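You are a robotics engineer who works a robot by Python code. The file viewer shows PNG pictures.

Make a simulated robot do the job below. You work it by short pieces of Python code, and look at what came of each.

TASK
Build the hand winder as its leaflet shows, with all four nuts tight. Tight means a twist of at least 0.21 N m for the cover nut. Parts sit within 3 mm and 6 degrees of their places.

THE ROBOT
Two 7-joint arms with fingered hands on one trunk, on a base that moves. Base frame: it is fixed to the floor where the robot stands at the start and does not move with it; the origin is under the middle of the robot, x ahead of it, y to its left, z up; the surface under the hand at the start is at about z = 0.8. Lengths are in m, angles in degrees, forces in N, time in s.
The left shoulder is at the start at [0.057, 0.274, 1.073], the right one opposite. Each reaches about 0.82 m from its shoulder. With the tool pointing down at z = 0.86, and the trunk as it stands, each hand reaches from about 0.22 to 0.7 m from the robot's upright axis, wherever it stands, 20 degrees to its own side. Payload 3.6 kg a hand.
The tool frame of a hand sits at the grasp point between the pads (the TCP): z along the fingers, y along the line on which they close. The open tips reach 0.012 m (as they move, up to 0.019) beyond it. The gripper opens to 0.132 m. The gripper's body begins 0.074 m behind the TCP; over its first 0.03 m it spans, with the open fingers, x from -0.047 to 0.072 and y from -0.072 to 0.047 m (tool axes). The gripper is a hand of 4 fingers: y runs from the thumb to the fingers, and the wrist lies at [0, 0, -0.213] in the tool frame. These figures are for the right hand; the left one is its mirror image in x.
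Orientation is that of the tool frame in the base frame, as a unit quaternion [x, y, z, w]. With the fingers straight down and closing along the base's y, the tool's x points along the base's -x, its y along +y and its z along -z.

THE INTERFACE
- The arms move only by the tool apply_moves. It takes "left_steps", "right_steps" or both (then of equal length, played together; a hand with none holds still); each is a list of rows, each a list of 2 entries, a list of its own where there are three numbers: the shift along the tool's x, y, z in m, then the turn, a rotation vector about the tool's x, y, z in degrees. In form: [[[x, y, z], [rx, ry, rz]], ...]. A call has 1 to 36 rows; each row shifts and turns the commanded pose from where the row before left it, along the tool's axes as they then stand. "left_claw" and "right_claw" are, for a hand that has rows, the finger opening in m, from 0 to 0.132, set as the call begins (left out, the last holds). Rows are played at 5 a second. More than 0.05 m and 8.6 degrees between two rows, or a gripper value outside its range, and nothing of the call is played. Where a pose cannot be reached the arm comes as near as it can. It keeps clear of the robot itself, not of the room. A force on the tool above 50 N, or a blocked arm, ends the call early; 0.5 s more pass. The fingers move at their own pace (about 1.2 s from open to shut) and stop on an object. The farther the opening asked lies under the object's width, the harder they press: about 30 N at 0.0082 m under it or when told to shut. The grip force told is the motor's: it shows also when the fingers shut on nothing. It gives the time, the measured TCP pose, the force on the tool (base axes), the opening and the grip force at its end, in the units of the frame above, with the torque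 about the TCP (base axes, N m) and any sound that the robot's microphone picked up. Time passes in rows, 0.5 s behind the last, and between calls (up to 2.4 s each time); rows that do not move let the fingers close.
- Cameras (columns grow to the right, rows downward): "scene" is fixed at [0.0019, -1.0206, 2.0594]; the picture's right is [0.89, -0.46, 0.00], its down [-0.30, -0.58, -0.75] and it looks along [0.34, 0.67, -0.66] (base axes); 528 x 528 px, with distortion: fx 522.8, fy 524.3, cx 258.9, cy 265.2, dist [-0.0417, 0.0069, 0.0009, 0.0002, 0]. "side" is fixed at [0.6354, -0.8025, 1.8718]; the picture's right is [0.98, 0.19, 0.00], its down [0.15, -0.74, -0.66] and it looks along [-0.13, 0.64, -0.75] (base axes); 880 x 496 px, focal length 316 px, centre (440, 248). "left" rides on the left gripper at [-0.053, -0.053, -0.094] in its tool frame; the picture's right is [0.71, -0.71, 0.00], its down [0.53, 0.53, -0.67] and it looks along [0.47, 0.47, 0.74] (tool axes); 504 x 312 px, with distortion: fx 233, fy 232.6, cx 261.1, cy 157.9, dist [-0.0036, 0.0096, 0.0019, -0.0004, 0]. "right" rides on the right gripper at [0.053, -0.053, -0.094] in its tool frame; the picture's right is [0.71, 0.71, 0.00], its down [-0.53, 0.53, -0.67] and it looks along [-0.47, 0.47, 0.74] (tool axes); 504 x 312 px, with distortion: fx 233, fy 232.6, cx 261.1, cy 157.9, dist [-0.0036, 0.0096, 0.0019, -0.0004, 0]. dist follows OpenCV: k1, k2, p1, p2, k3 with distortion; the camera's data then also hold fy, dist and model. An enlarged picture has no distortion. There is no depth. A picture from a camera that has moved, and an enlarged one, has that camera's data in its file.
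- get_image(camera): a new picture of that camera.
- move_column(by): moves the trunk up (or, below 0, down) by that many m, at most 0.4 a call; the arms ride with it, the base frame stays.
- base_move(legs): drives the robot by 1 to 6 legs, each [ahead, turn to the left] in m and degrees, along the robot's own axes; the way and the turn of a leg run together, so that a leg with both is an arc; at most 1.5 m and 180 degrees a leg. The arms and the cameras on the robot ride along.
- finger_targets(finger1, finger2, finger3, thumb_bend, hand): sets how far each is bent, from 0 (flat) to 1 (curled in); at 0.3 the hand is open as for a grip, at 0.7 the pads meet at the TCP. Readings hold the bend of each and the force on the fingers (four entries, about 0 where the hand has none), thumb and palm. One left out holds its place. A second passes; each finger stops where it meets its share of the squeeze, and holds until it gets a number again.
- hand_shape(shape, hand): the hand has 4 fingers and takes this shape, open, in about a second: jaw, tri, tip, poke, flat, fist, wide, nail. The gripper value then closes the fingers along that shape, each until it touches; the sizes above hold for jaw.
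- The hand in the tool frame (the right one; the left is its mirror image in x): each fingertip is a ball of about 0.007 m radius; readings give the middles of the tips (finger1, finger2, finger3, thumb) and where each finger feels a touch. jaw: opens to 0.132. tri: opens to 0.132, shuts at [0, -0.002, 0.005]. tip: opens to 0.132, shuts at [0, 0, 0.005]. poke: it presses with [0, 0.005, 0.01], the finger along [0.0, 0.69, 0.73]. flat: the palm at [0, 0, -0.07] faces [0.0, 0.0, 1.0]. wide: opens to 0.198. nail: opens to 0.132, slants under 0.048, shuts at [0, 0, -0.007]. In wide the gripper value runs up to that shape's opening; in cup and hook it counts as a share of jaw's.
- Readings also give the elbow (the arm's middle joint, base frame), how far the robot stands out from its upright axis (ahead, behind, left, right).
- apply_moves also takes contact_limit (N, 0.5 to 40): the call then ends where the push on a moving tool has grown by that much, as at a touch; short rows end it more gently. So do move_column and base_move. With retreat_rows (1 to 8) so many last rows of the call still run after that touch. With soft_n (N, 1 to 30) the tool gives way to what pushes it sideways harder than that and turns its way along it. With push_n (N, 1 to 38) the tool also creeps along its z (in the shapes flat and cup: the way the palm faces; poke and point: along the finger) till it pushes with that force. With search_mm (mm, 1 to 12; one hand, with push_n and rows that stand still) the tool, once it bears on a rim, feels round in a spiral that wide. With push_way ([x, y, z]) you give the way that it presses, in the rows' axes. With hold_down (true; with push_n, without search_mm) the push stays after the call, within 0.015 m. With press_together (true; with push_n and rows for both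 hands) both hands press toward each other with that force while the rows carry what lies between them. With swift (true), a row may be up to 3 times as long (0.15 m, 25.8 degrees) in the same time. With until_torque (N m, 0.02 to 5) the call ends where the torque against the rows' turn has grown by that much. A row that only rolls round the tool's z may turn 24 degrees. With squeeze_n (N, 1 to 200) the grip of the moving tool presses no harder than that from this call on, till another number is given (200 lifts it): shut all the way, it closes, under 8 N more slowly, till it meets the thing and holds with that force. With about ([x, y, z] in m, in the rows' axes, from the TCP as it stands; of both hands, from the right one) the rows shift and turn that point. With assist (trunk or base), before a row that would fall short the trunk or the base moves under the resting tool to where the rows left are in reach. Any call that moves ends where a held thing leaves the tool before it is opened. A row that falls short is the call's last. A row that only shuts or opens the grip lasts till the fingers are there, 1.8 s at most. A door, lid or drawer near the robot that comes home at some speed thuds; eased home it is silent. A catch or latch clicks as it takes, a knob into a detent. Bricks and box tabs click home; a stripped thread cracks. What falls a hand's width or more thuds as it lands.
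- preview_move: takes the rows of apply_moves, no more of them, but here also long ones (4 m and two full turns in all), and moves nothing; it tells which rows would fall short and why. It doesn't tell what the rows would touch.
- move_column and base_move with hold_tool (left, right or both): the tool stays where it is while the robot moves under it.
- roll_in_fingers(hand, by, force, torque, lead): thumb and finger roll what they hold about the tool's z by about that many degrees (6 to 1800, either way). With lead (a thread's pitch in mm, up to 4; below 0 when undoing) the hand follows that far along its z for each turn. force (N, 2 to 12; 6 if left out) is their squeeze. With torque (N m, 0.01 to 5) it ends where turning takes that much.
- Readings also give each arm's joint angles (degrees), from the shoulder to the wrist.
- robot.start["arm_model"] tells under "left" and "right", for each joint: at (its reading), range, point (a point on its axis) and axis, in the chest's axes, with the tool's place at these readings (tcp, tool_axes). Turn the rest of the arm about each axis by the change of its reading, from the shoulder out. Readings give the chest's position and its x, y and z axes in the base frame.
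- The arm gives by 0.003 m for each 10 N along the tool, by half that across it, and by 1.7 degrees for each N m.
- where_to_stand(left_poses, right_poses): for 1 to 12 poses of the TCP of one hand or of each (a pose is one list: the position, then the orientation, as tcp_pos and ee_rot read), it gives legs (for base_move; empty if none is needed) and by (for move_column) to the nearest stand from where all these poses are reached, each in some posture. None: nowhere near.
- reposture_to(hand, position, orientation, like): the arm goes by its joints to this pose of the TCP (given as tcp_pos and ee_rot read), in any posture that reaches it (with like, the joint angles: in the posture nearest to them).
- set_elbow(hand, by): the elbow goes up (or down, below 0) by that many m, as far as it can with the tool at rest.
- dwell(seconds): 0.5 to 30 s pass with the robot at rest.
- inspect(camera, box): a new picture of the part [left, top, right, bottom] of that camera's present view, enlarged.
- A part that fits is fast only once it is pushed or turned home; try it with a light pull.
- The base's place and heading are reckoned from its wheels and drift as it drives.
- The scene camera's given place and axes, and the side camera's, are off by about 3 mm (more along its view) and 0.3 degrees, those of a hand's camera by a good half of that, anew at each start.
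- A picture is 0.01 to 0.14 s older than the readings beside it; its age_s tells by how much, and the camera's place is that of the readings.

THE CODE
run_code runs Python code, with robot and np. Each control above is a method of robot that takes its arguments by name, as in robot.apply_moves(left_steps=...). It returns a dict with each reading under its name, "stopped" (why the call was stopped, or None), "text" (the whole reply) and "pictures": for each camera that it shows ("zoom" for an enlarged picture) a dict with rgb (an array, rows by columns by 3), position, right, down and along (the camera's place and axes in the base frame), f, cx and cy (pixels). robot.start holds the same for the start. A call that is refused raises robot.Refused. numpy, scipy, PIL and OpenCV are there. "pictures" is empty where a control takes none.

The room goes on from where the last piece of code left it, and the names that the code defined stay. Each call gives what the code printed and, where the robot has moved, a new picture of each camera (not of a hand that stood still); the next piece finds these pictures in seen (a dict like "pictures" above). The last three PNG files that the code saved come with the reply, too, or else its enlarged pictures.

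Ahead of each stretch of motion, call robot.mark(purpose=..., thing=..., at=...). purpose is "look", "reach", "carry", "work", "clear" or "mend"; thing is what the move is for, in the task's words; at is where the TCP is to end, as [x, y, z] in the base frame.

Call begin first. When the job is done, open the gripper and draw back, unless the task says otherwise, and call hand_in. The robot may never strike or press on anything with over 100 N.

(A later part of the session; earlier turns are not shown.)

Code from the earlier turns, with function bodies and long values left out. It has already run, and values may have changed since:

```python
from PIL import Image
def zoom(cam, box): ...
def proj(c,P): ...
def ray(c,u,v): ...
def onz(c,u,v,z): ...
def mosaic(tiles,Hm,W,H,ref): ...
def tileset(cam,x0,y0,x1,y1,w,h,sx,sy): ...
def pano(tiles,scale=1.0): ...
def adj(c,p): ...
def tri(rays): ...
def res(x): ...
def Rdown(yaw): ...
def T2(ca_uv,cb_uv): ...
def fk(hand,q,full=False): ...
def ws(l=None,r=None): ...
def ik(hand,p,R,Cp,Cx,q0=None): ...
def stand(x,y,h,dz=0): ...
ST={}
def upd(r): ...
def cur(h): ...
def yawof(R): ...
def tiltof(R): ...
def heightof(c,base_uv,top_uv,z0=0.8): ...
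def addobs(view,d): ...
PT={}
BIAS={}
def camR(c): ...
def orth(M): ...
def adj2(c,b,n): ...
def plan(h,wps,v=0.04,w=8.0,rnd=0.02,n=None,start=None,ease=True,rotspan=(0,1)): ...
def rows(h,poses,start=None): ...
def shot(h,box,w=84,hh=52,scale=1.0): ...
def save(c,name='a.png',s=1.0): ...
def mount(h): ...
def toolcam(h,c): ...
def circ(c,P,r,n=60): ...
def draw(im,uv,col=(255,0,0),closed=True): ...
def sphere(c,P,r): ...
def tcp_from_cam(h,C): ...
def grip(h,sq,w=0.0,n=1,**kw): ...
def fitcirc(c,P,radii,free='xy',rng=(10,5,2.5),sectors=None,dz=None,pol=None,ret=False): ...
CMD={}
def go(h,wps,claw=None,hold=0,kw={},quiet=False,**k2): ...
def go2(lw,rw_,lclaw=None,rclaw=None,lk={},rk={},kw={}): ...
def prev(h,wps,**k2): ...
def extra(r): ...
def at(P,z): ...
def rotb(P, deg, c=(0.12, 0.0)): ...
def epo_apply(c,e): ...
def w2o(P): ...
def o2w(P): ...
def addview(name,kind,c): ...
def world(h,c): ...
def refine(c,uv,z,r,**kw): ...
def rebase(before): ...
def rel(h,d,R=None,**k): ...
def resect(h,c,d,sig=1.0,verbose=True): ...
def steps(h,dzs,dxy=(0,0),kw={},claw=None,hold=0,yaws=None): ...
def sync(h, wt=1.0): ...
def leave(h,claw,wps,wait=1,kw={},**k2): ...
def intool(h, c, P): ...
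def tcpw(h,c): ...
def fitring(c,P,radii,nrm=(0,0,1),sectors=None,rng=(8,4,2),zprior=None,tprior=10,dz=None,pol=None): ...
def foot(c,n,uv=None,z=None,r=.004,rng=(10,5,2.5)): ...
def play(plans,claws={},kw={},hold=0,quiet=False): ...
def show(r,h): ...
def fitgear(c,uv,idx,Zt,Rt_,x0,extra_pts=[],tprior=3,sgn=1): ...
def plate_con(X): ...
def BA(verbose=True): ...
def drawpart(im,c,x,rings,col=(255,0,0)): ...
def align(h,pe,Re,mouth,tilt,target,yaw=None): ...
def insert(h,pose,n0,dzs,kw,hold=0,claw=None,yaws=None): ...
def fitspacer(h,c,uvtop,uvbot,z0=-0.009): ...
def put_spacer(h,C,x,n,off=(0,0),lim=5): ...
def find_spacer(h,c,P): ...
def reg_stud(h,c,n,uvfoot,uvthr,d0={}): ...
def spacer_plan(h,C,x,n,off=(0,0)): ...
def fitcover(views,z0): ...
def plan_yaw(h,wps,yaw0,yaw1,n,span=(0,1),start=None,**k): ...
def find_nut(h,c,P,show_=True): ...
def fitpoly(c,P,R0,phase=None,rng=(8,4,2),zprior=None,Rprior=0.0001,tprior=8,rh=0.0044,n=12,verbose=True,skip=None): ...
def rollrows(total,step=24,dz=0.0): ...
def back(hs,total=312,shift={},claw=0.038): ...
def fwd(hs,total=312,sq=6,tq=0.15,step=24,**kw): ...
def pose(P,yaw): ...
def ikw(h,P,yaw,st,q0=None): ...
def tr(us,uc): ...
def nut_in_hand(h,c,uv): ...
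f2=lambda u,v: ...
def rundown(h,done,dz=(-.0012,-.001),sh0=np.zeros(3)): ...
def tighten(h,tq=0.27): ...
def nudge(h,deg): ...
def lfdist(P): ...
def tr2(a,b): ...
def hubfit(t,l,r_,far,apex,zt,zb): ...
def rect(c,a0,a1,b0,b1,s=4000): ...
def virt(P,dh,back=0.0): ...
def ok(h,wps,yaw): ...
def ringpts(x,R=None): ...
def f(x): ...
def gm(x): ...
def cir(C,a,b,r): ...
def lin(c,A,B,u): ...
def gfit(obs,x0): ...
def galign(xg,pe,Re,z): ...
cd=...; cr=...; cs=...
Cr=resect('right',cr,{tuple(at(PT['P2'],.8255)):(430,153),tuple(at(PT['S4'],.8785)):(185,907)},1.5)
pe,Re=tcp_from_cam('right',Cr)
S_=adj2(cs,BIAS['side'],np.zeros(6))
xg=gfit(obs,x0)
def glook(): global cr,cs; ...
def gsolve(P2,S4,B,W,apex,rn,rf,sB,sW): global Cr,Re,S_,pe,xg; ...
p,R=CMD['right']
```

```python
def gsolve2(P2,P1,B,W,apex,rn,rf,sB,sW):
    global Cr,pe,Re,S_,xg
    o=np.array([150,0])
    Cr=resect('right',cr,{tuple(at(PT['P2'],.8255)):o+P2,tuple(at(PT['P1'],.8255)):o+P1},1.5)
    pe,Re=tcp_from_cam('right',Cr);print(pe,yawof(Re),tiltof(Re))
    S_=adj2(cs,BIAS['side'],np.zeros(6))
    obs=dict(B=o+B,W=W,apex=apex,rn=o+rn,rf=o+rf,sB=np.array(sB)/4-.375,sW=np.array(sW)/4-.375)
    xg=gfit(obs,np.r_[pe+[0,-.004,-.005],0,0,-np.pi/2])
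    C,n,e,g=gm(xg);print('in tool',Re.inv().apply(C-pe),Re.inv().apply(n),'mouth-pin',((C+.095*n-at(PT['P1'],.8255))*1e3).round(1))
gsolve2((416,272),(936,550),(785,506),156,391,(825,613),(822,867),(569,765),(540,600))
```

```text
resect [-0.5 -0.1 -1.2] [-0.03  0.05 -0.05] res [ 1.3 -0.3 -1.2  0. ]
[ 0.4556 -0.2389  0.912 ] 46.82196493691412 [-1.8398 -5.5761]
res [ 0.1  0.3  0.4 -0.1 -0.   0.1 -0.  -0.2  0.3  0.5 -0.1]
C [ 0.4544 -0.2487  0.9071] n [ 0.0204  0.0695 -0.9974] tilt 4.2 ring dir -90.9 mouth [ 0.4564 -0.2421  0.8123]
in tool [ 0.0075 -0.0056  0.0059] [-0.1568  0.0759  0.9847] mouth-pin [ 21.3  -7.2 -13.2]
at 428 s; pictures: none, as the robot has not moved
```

```python
p,R=CMD['right']
r=play({'right':[(p+[.001,.003,-.0003],R),(p+[.0018,.0062,-.0006],R)]},{},{})
Cw=np.array([0.4564,-0.2421,0.9072])
off=CMD['right'][0]-pe-[.0018,.0062,-.0006]   # command minus true position
print('off',off)
tg=Cw+[0,0,.0048]+off
pl=[CMD['right']]*2+plan('right',[(tg,89.4)],start=CMD['right'],n=7,ease=False)
t=robot.preview_move(right_steps=rows('right',pl,CMD['right']))['text'];print(t.split('\n')[0])
r=play({'right':pl[:2]},{'right':0.036},dict(squeeze_n=5))
glook()
```

```text
right t 429.0  p [ 0.4582 -0.2337  0.9115] yaw 46.8 tilt [-1.85 -5.53] F [0.0, 0.3, -0.5] M [0.01, -0.02, 0.03] w 0.0012 gf 4.5
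   tips [[6.1, 0.2, 4.6], [-0.2, 3.5, 4.1], [-3.1, -0.3, 3.0], [0.2, -5.3, 4.1]] ff [2.2, 4.4, 0.1, 0.0, 2.8, 0.1] q [92.0, 70.2, -70.5, 132.3, -75.4, 92.8, 126.0]
   meas-cmd mm [-0.6 -0.4 -1.4]
  >> right_touch: [[0.0035, -0.0012, 0.0043], [-0.0003, 0.0025, 0.008], -, [0.0002, -0.0028, 0.0062]]
off [ 0.0013 -0.0006  0.0015]
every row is in reach
right t 430.6  p [ 0.4581 -0.2337  0.9115] yaw 46.8 tilt [-1.85 -5.53] F [0.2, 0.4, 0.7] M [0.05, -0.02, 0.01] w 0.0356 gf 0.1
   tips [[24.2, -0.8, 4.9], [-0.2, 23.9, 4.5], [-23.7, 0.6, 4.8], [-0.2, -24.7, 5.5]] ff [0.0, 0.0, 0.1, 0.0, 0.1, 0.1] q [91.9, 70.2, -70.5, 132.3, -75.4, 92.8, 126.0]
   meas-cmd mm [-0.7 -0.4 -1.4]
  >> left_mean force: [-0.05, 0.08, 0.06]
  >> right_mean force: [0.05, 0.08, -0.06]
at 431 s; pictures: scene, right, side, a.png, side.png
```

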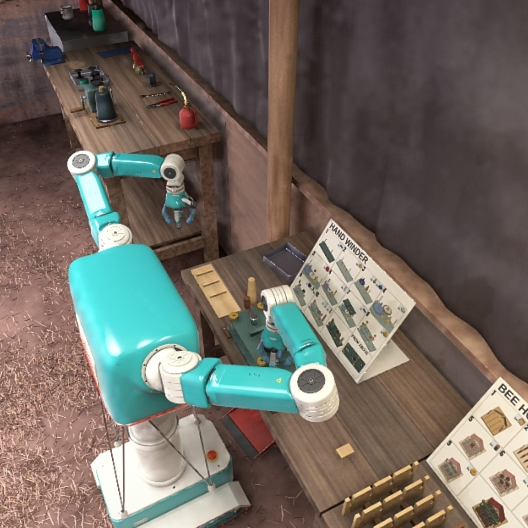

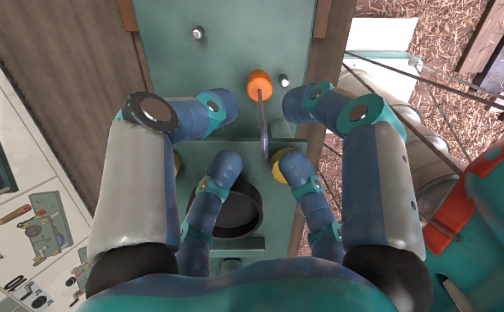

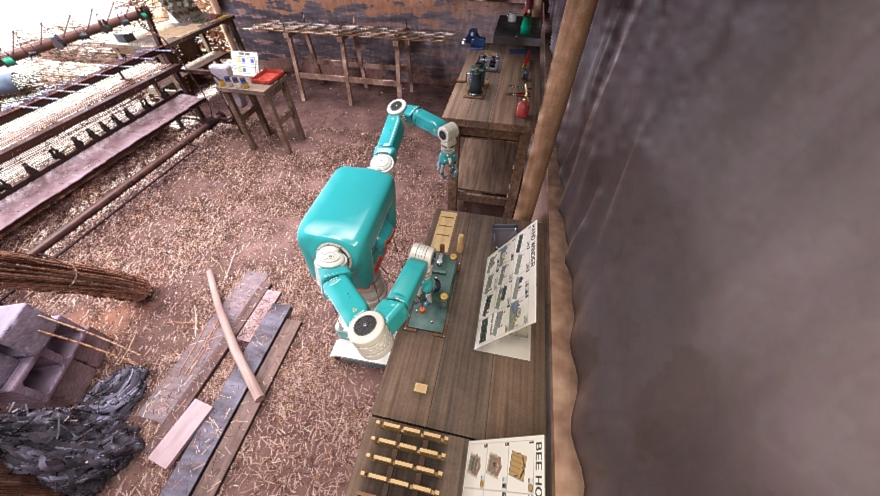

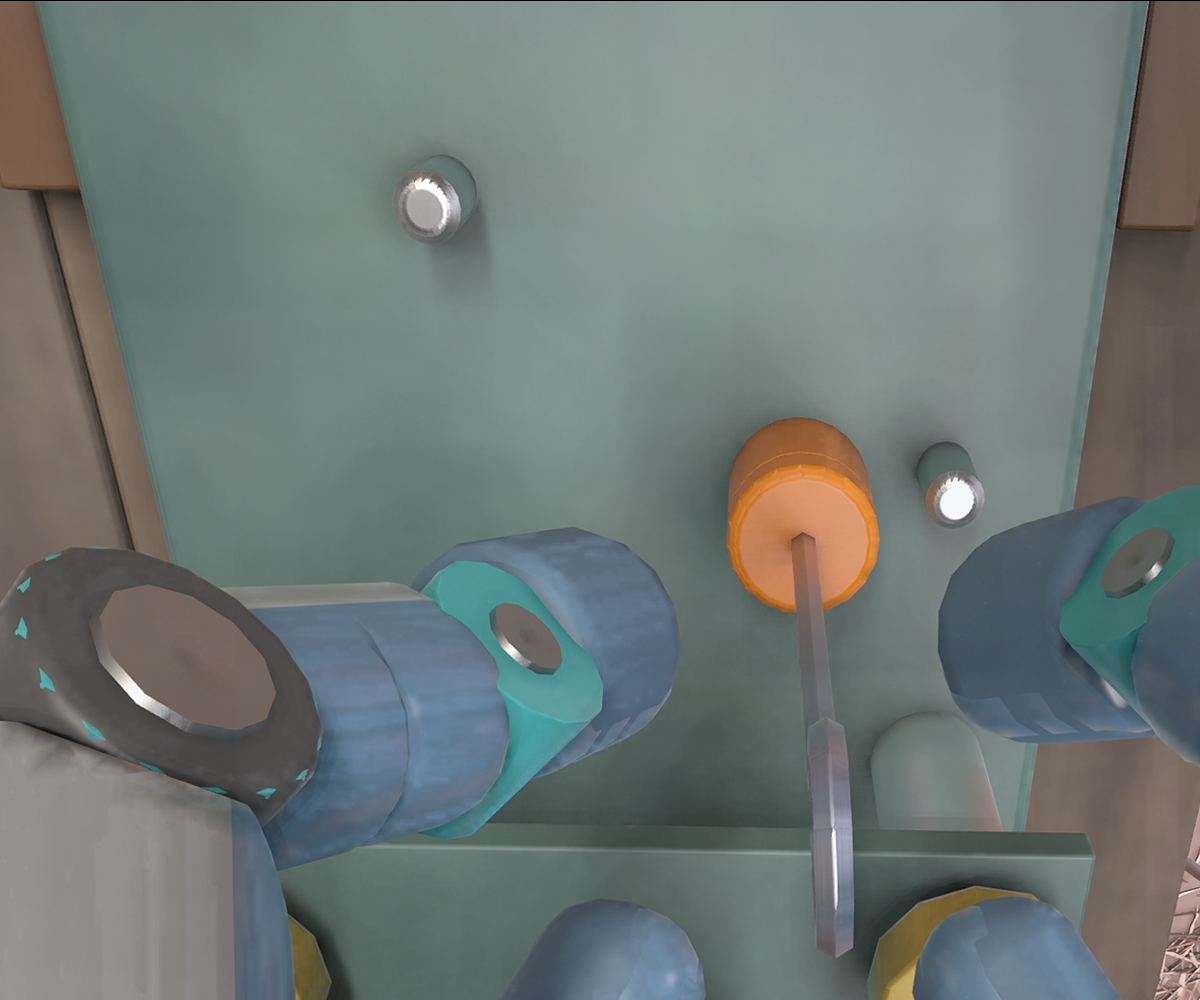

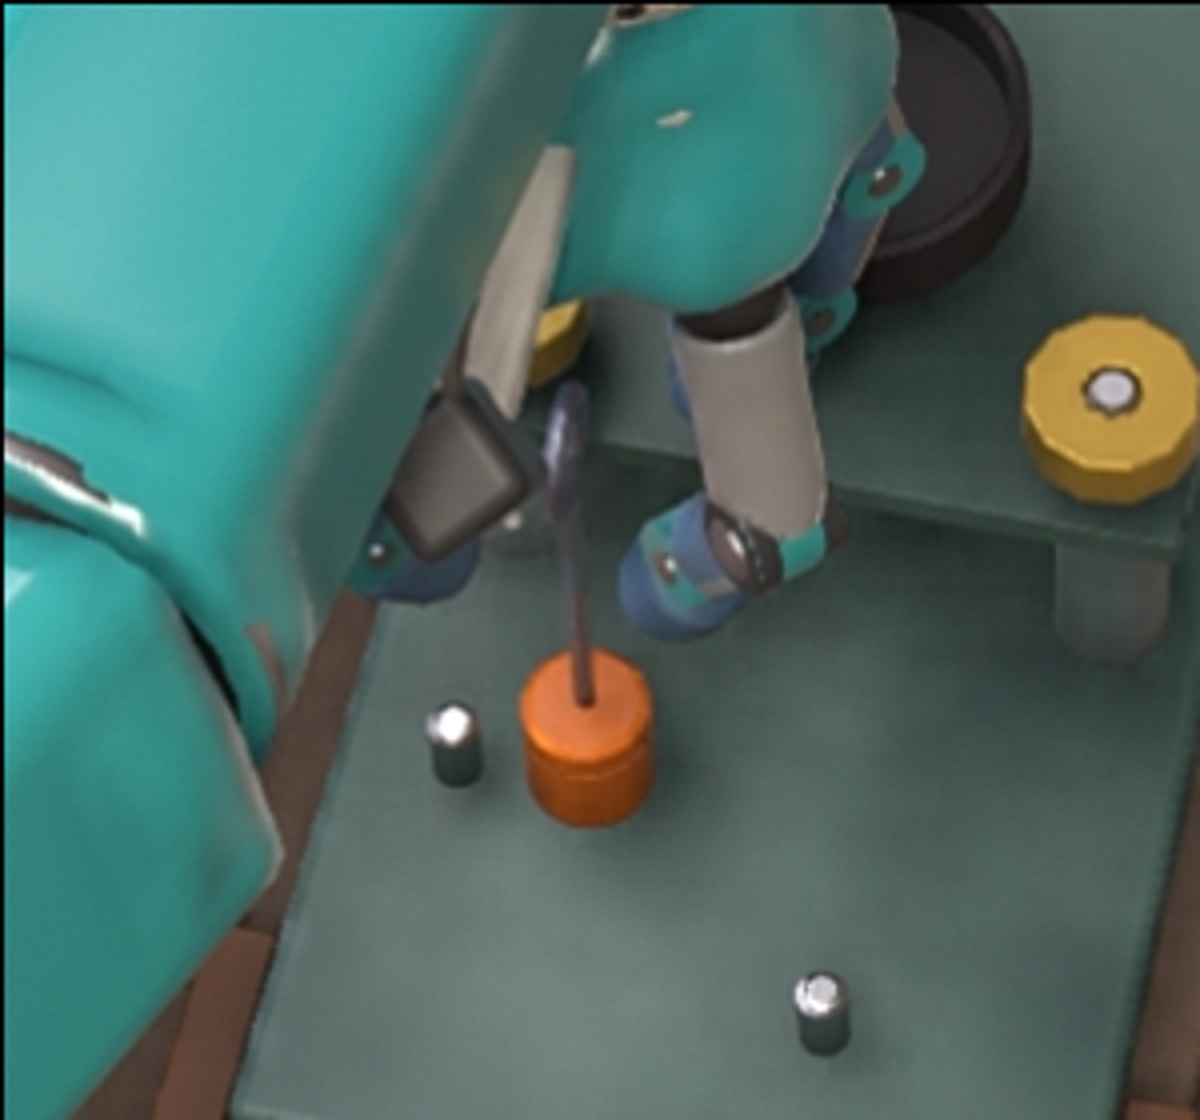

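```python
gsolve2((424,208),(956,502),(804,543),152,417,(826,717),(836,956),(585,701),(572,530))
```

```text
resect [ 0.2 -0.  -1.8] [-0.04 -0.02 -0.01] res [ 1.2  0.3 -1.6 -0.7]
[ 0.4576 -0.2319  0.9115] 46.77788315695596 [-1.8354 -5.5864]
res [-0.  -0.6  0.7  0.7 -0.   0.7 -0.  -0.2  0.   0.7 -0.5]
C [ 0.4553 -0.2314  0.9054] n [ 0.0001  0.     -1.    ] tilt 0.0 ring dir -87.0 mouth [ 0.4553 -0.2314  0.8104]
in tool [0.0006 0.0023 0.0062] [-0.093   0.0436  0.9947] mouth-pin [ 20.3   3.5 -15.1]
at 431 s; pictures: none, as the robot has not moved
```

```python
off=CMD['right'][0]-pe;print(off)
tg=np.array([0.4553,-0.2319,0.9072+.0042])+off
dR=Rdown(93)*Re.inv()
pl=plan('right',[(tg,dR*CMD['right'][1])],start=CMD['right'],n=7)
r=play({'right':pl},{'right':0.034},dict(contact_limit=2.5))
def glook2():
    global cr,cs,cd
    cr=shot('right',[100,0,440,200]);im=(255*(cr['rgb']/255.)**.7).astype(np.uint8);Image.fromarray(im[:1000,400:1600]).save('a.png')
    cs=shot('side',[398,280,448,325],w=146,hh=82);a_=cs['rgb'][:280,:300];Image.fromarray(a_).resize((a_.shape[1]*4,a_.shape[0]*4),Image.BICUBIC).save('side.png')
glook2()
cw=world('right',cr);print([(n,proj(cw,np.array(at(PT[n],z)))-[400,0]) for n,z in(('P1',.8255),('P2',.8255),('S3',.8785))])
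```

```text
[ 0.0011 -0.0014  0.0014]
right t 432.5  p [ 0.4558 -0.2327  0.9114] yaw 93.1 tilt [ 0.08 -0.08] F [0.1, 0.0, -0.2] M [-0.03, -0.02, 0.0] w 0.0342 gf 0.1
   tips [[23.9, 0.0, 4.8], [-0.2, 23.9, 4.5], [-23.7, 0.6, 4.8], [0.2, -23.5, 5.1]] ff [0.0, 0.1, 0.0, 0.1, 0.0, 0.0] q [87.2, 74.2, -65.6, 134.9, -76.5, 88.9, 78.1]
   meas-cmd mm [-0.6  0.6 -1.4]
[('P1', array([678.9783, 547.7952])), ('P2', array([536.036, -91.689])), ('S3', array([424.6667, 984.2627]))]
at 433 s; pictures: scene, right, side, a.png, side.png
```

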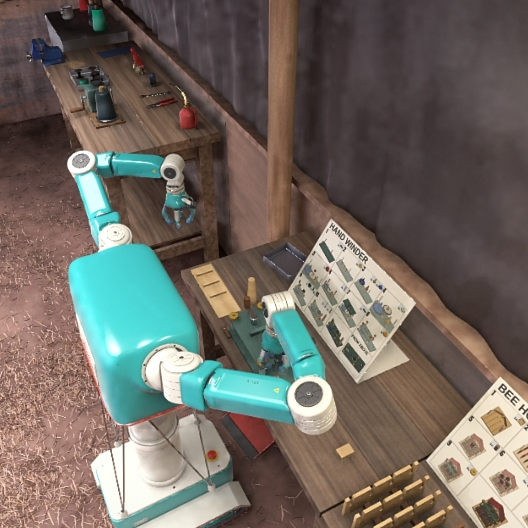

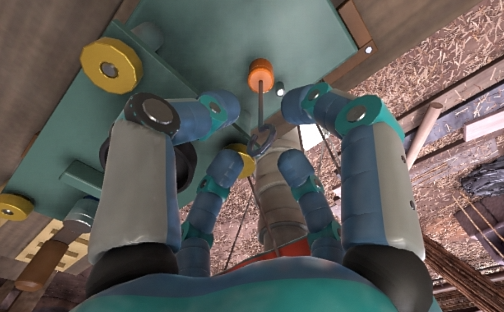

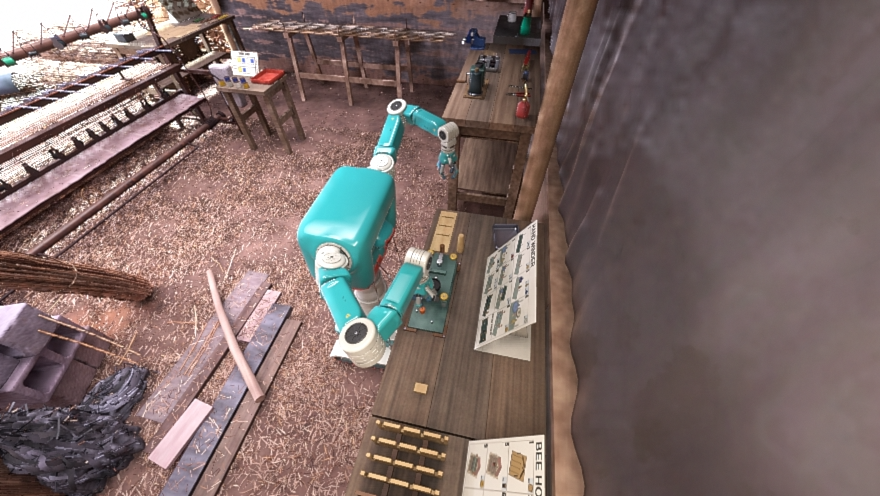

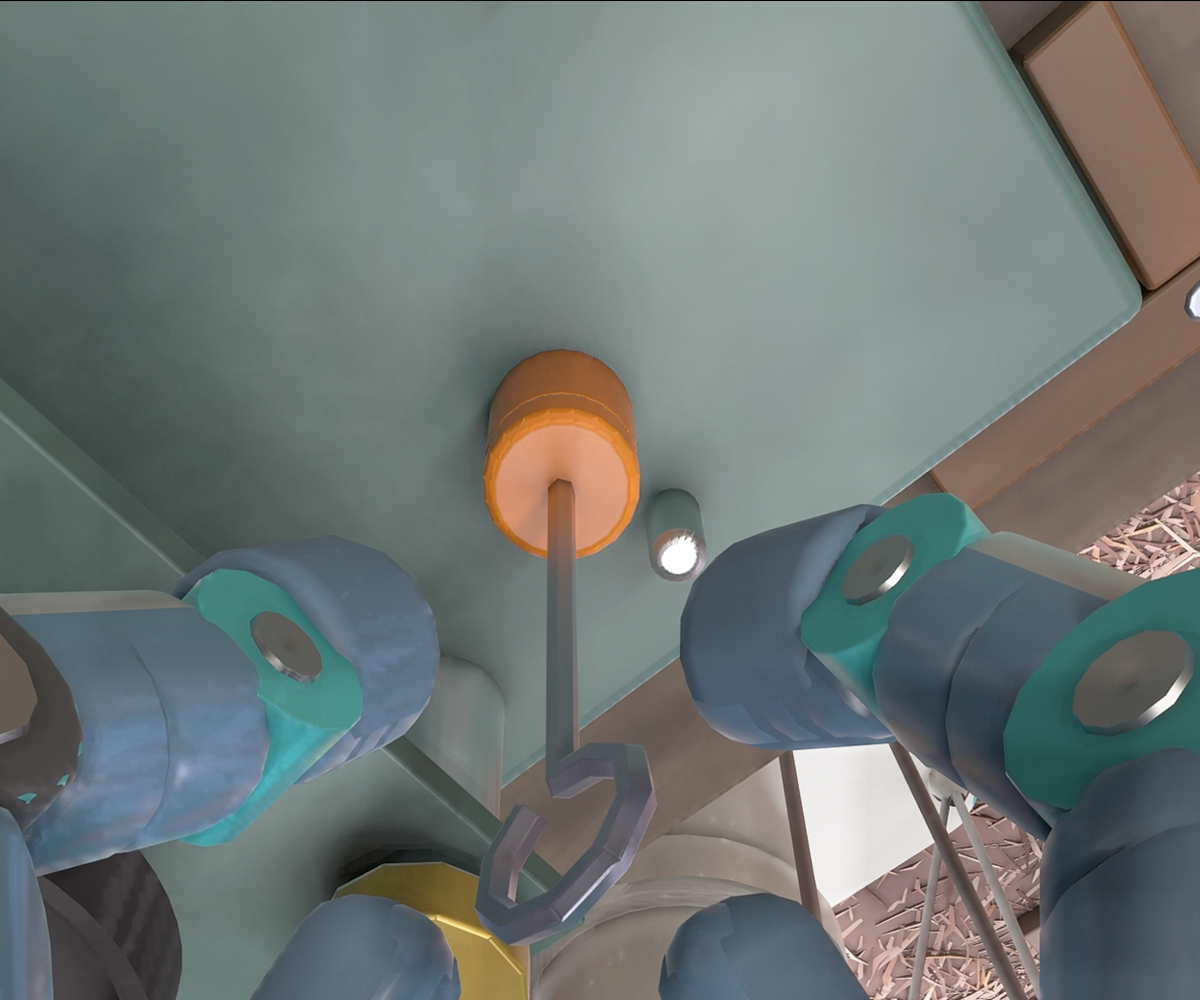

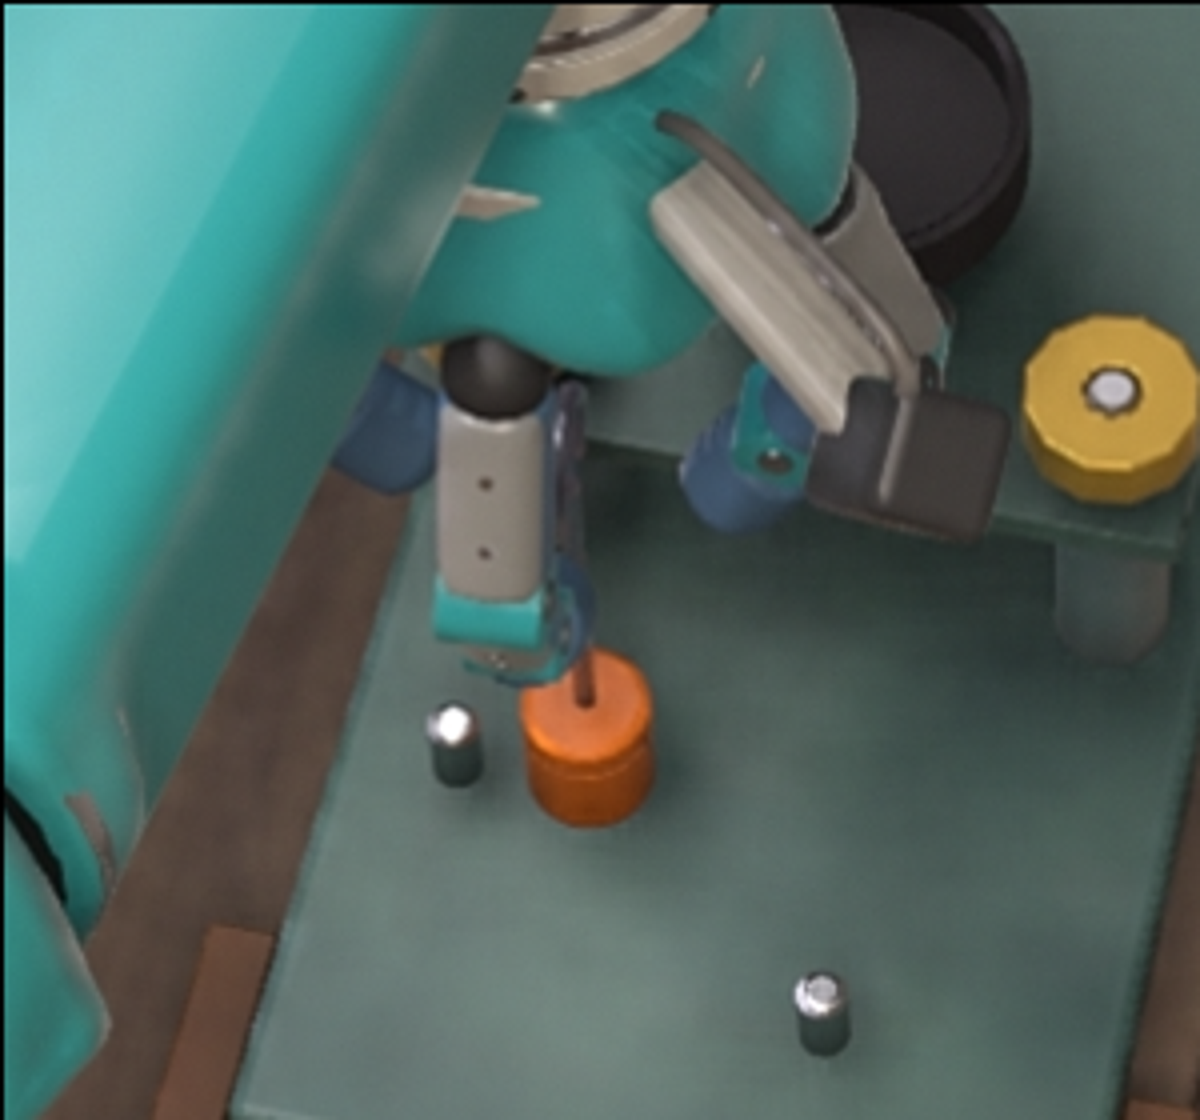

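```python
tc=toolcam('right',cr)
for zt in(.075,.0765,.078):
    Bq=onz(tc,962,488,zt);Cq=onz(tc,967,845,zt-.0733);print(zt,(Bq*1e3).round(1),(Cq*1e3).round(1))
```

```text
0.075 [ 1.1 -0.3 75. ] [ 1.6 -0.5  1.7]
0.0765 [ 0.6  0.2 76.5] [0.8 0.3 3.2]
0.078 [ 0.1  0.6 78. ] [-0.   1.1  4.7]
at 433 s; pictures: none, as the robot has not moved
```

```python
r=upd(robot.finger_targets(finger2=0.72,thumb_bend=0.72,hand='right'));show(r,'right');extra(r);print(ST['right_bend'])
glook2()
```

```text
right t 433.8  p [ 0.4555 -0.2329  0.9117] yaw 92.8 tilt [ 0.09 -0.24] F [0.3, -0.9, -0.5] M [-0.01, 0.0, 0.0] w 0.0125 gf 0.0
   tips [[23.9, 0.0, 4.8], [-0.1, 19.2, 4.4], [-23.7, 0.6, 4.8], [-0.3, -13.9, 4.4]] ff [0.0, 0.0, 0.0, 0.0, 0.1, 0.2] q [87.3, 74.2, -65.6, 134.9, -76.4, 88.9, 78.2]
  >> left_mean force: [0.03, -0.12, -0.27]
  >> right_mean force: [0.06, 0.07, -0.06]
[0.6, 0.63, 0.6, 0.65]
at 434 s; pictures: scene, right, side, a.png, side.png
```

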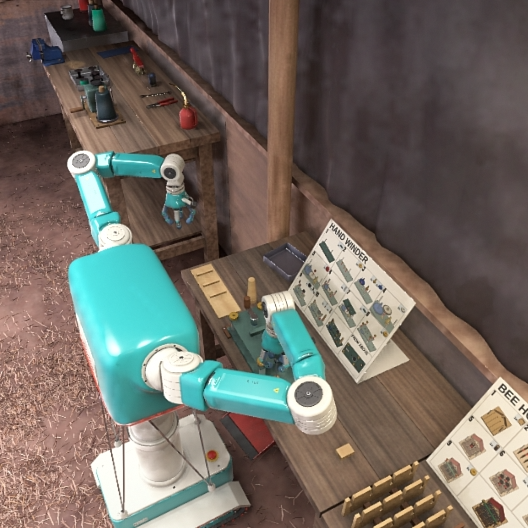

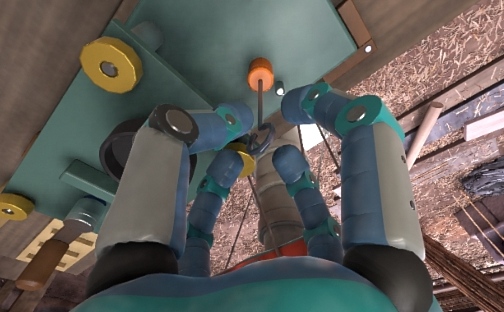

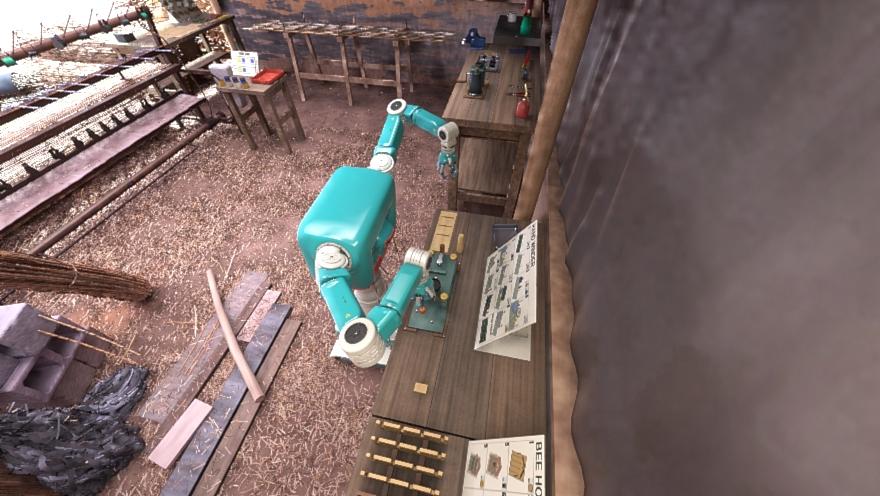

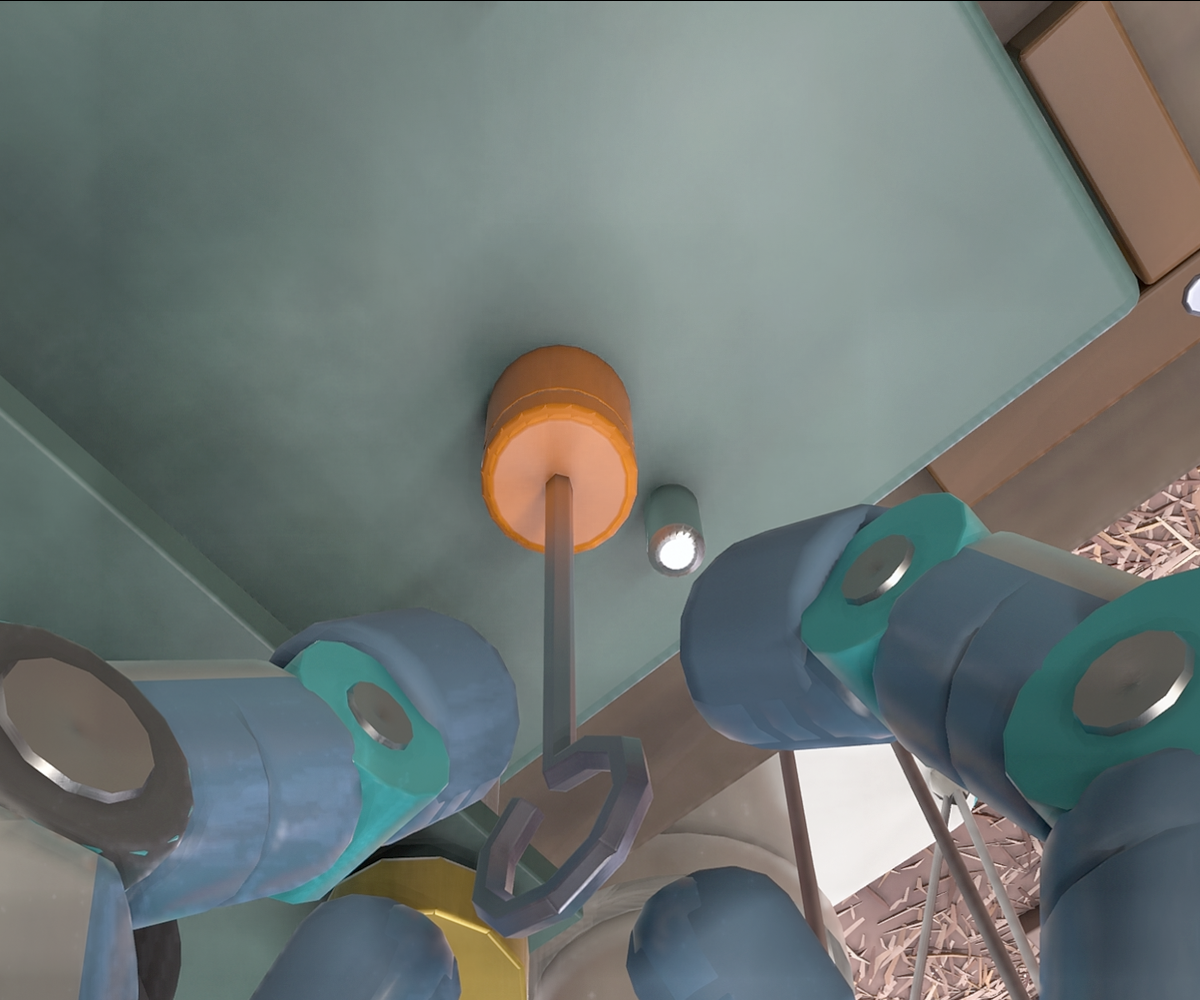

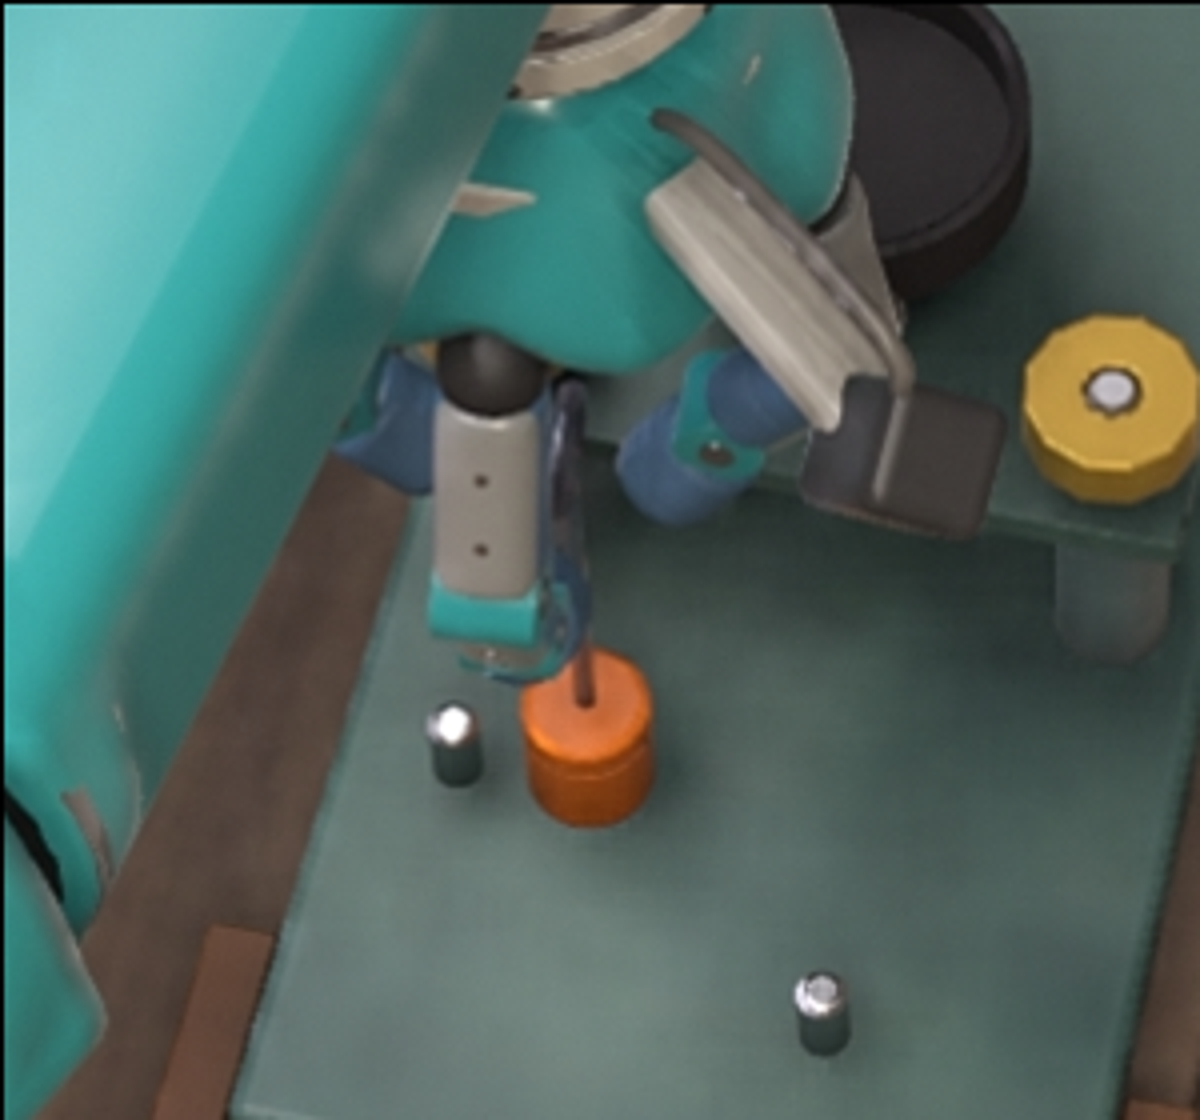

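```python
glook2()
print(ST['right_fingertips'],ST['right_bend'],ST['right_finger forces'])
```

```text
[[0.0239, 0.0, 0.0048], [-0.0001, 0.0192, 0.0044], [-0.0237, 0.0006, 0.0048], [-0.0003, -0.0139, 0.0044]] [0.6, 0.63, 0.6, 0.65] [0.0, 0.0, 0.0, 0.0, 0.1, 0.2]
at 434 s; pictures: a.png, side.png
```

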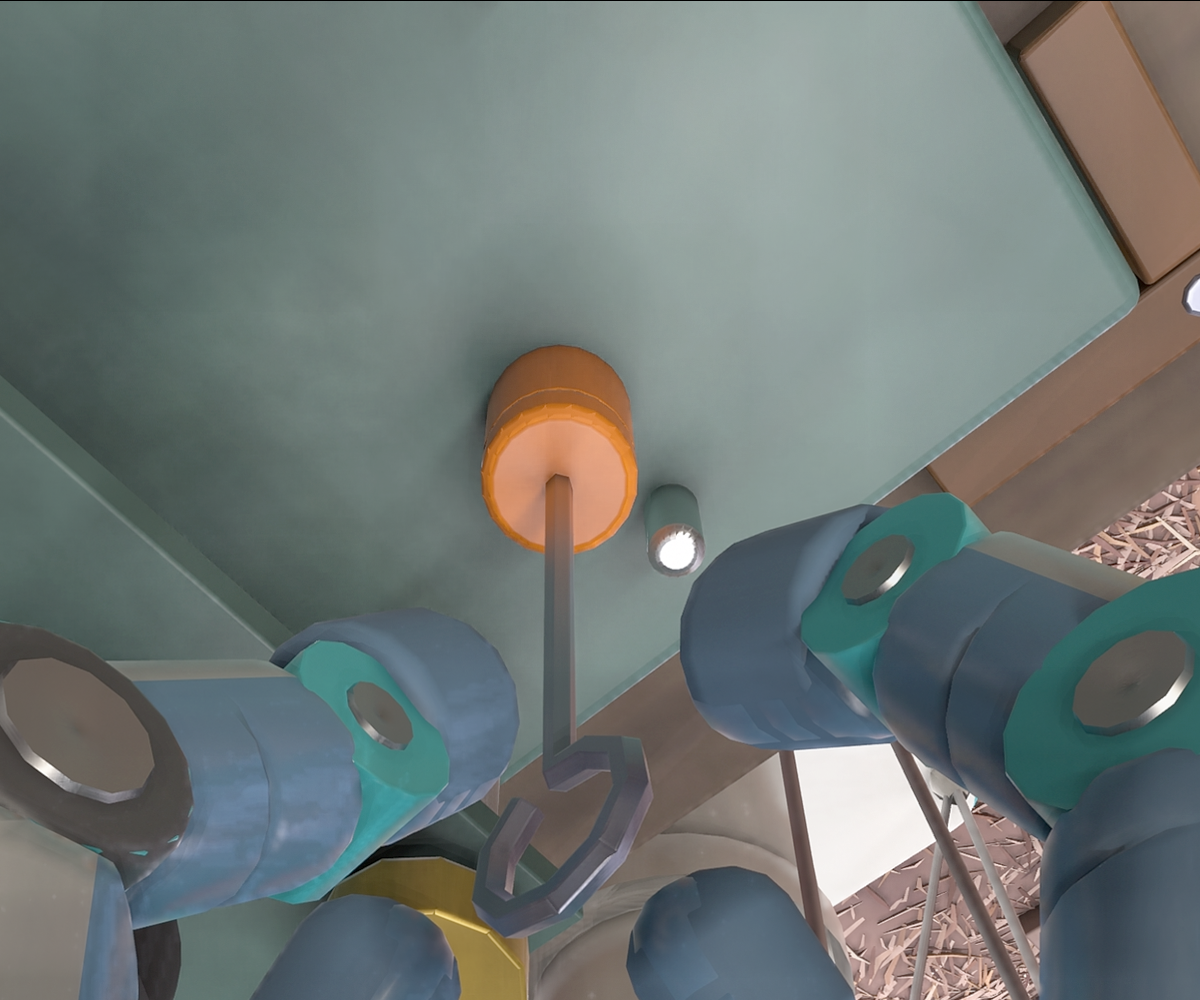

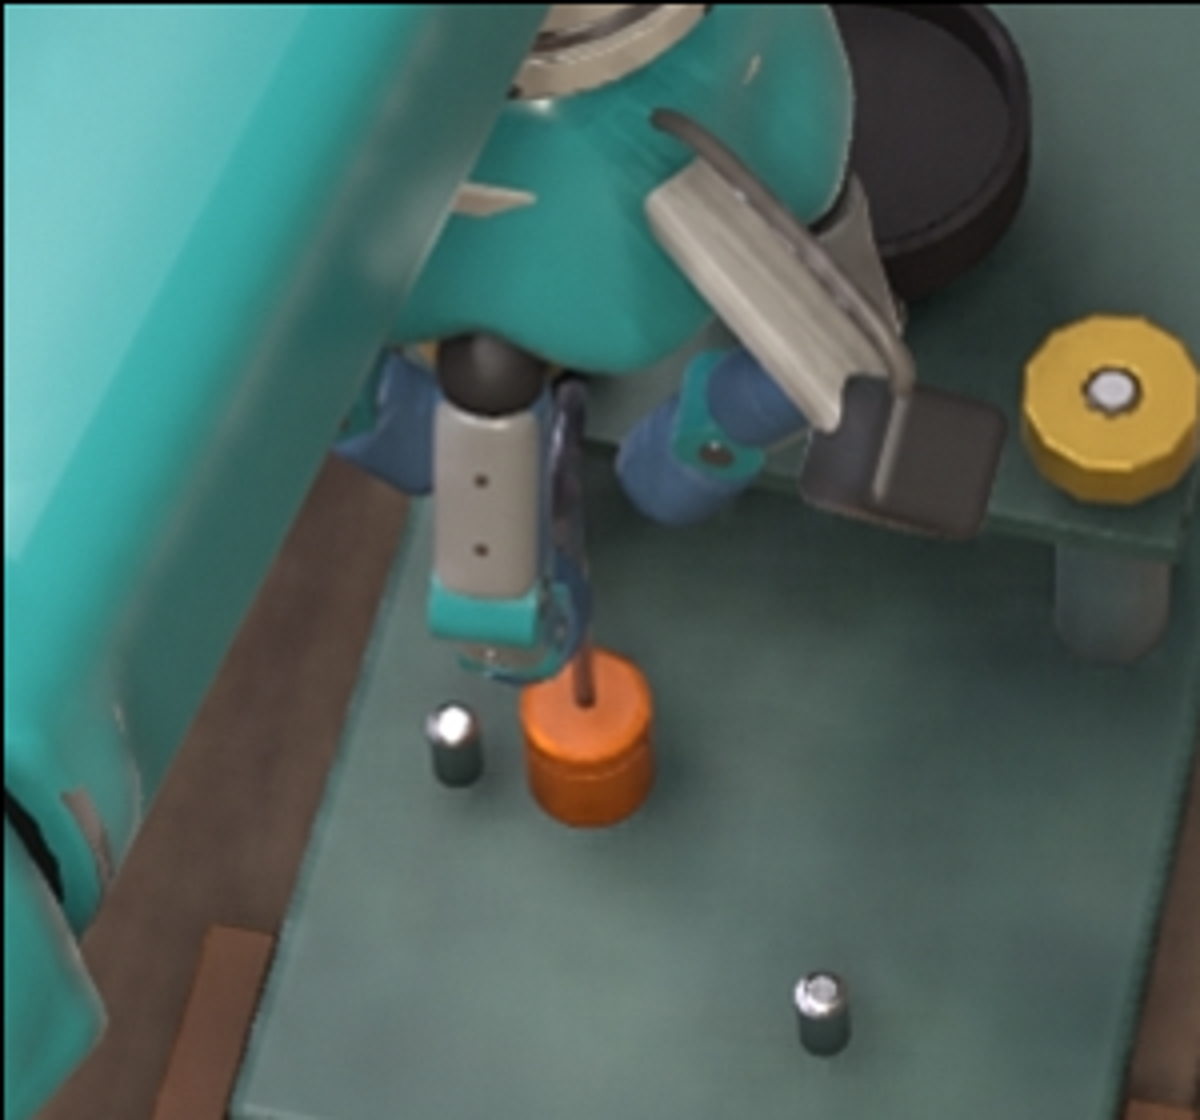

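```python
r=upd(robot.dwell(seconds=0.5));show(r,'right');print(ST['right_bend']);extra(r)
```

```text
right t 434.3  p [ 0.4555 -0.2328  0.9117] yaw 92.9 tilt [ 0.   -0.16] F [0.3, 0.4, 0.6] M [-0.01, 0.0, -0.01] w 0.0107 gf 0.1
   tips [[23.9, 0.0, 4.8], [0.0, 16.0, 4.1], [-23.7, 0.6, 4.8], [0.4, -8.9, 4.8]] ff [0.0, 0.1, 0.0, 0.1, 0.0, 0.0] q [87.3, 74.2, -65.6, 134.9, -76.4, 88.9, 78.2]
[0.6, 0.64, 0.6, 0.68]
  >> left_mean force: [0.31, -0.41, 0.14]
  >> right_mean force: [-0.25, -0.07, 0.18]
at 434 s; pictures: scene, side
```

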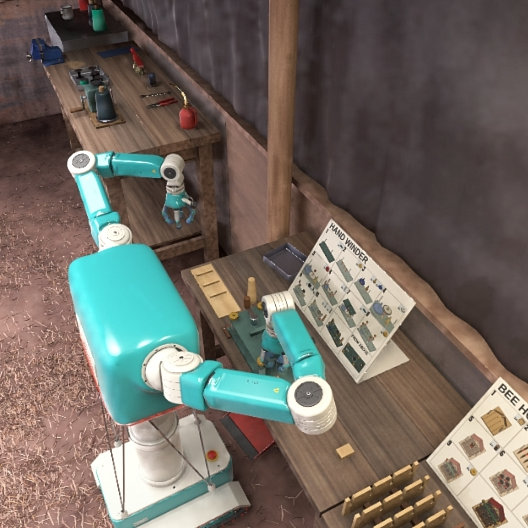

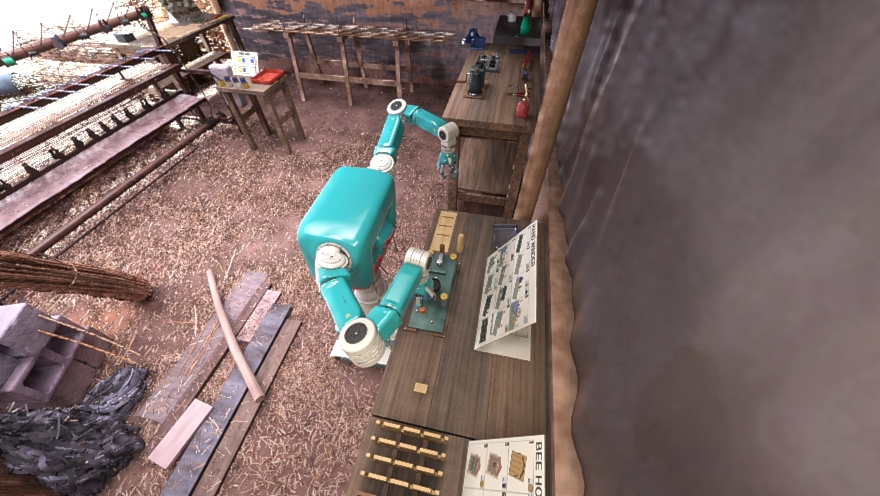

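```python
r=upd(robot.dwell(seconds=1.0));show(r,'right');print(ST['right_bend'],ST.get('right_touch'));extra(r)
glook2()
```

```text
right t 435.3  p [ 0.4555 -0.2328  0.9117] yaw 92.9 tilt [ 0.   -0.16] F [-0.2, -0.8, 0.0] M [0.0, -0.01, 0.0] w 0.009 gf 0.0
   tips [[23.9, 0.0, 4.8], [0.1, 12.1, 5.2], [-23.7, 0.6, 4.8], [0.1, -4.1, 3.7]] ff [0.0, 0.0, 0.0, 0.0, 0.0, 0.1] q [87.3, 74.2, -65.6, 134.9, -76.4, 88.9, 78.2]
[0.6, 0.67, 0.6, 0.72] [[0.0035, -0.0012, 0.0043], [-0.0003, 0.0025, 0.008], None, [0.0002, -0.0028, 0.0062]]
  >> left_mean force: [-0.28, 0.08, 0.13]
  >> right_mean force: [0.02, 0.15, -0.01]
at 435 s; pictures: scene, side, a.png, side.png
```

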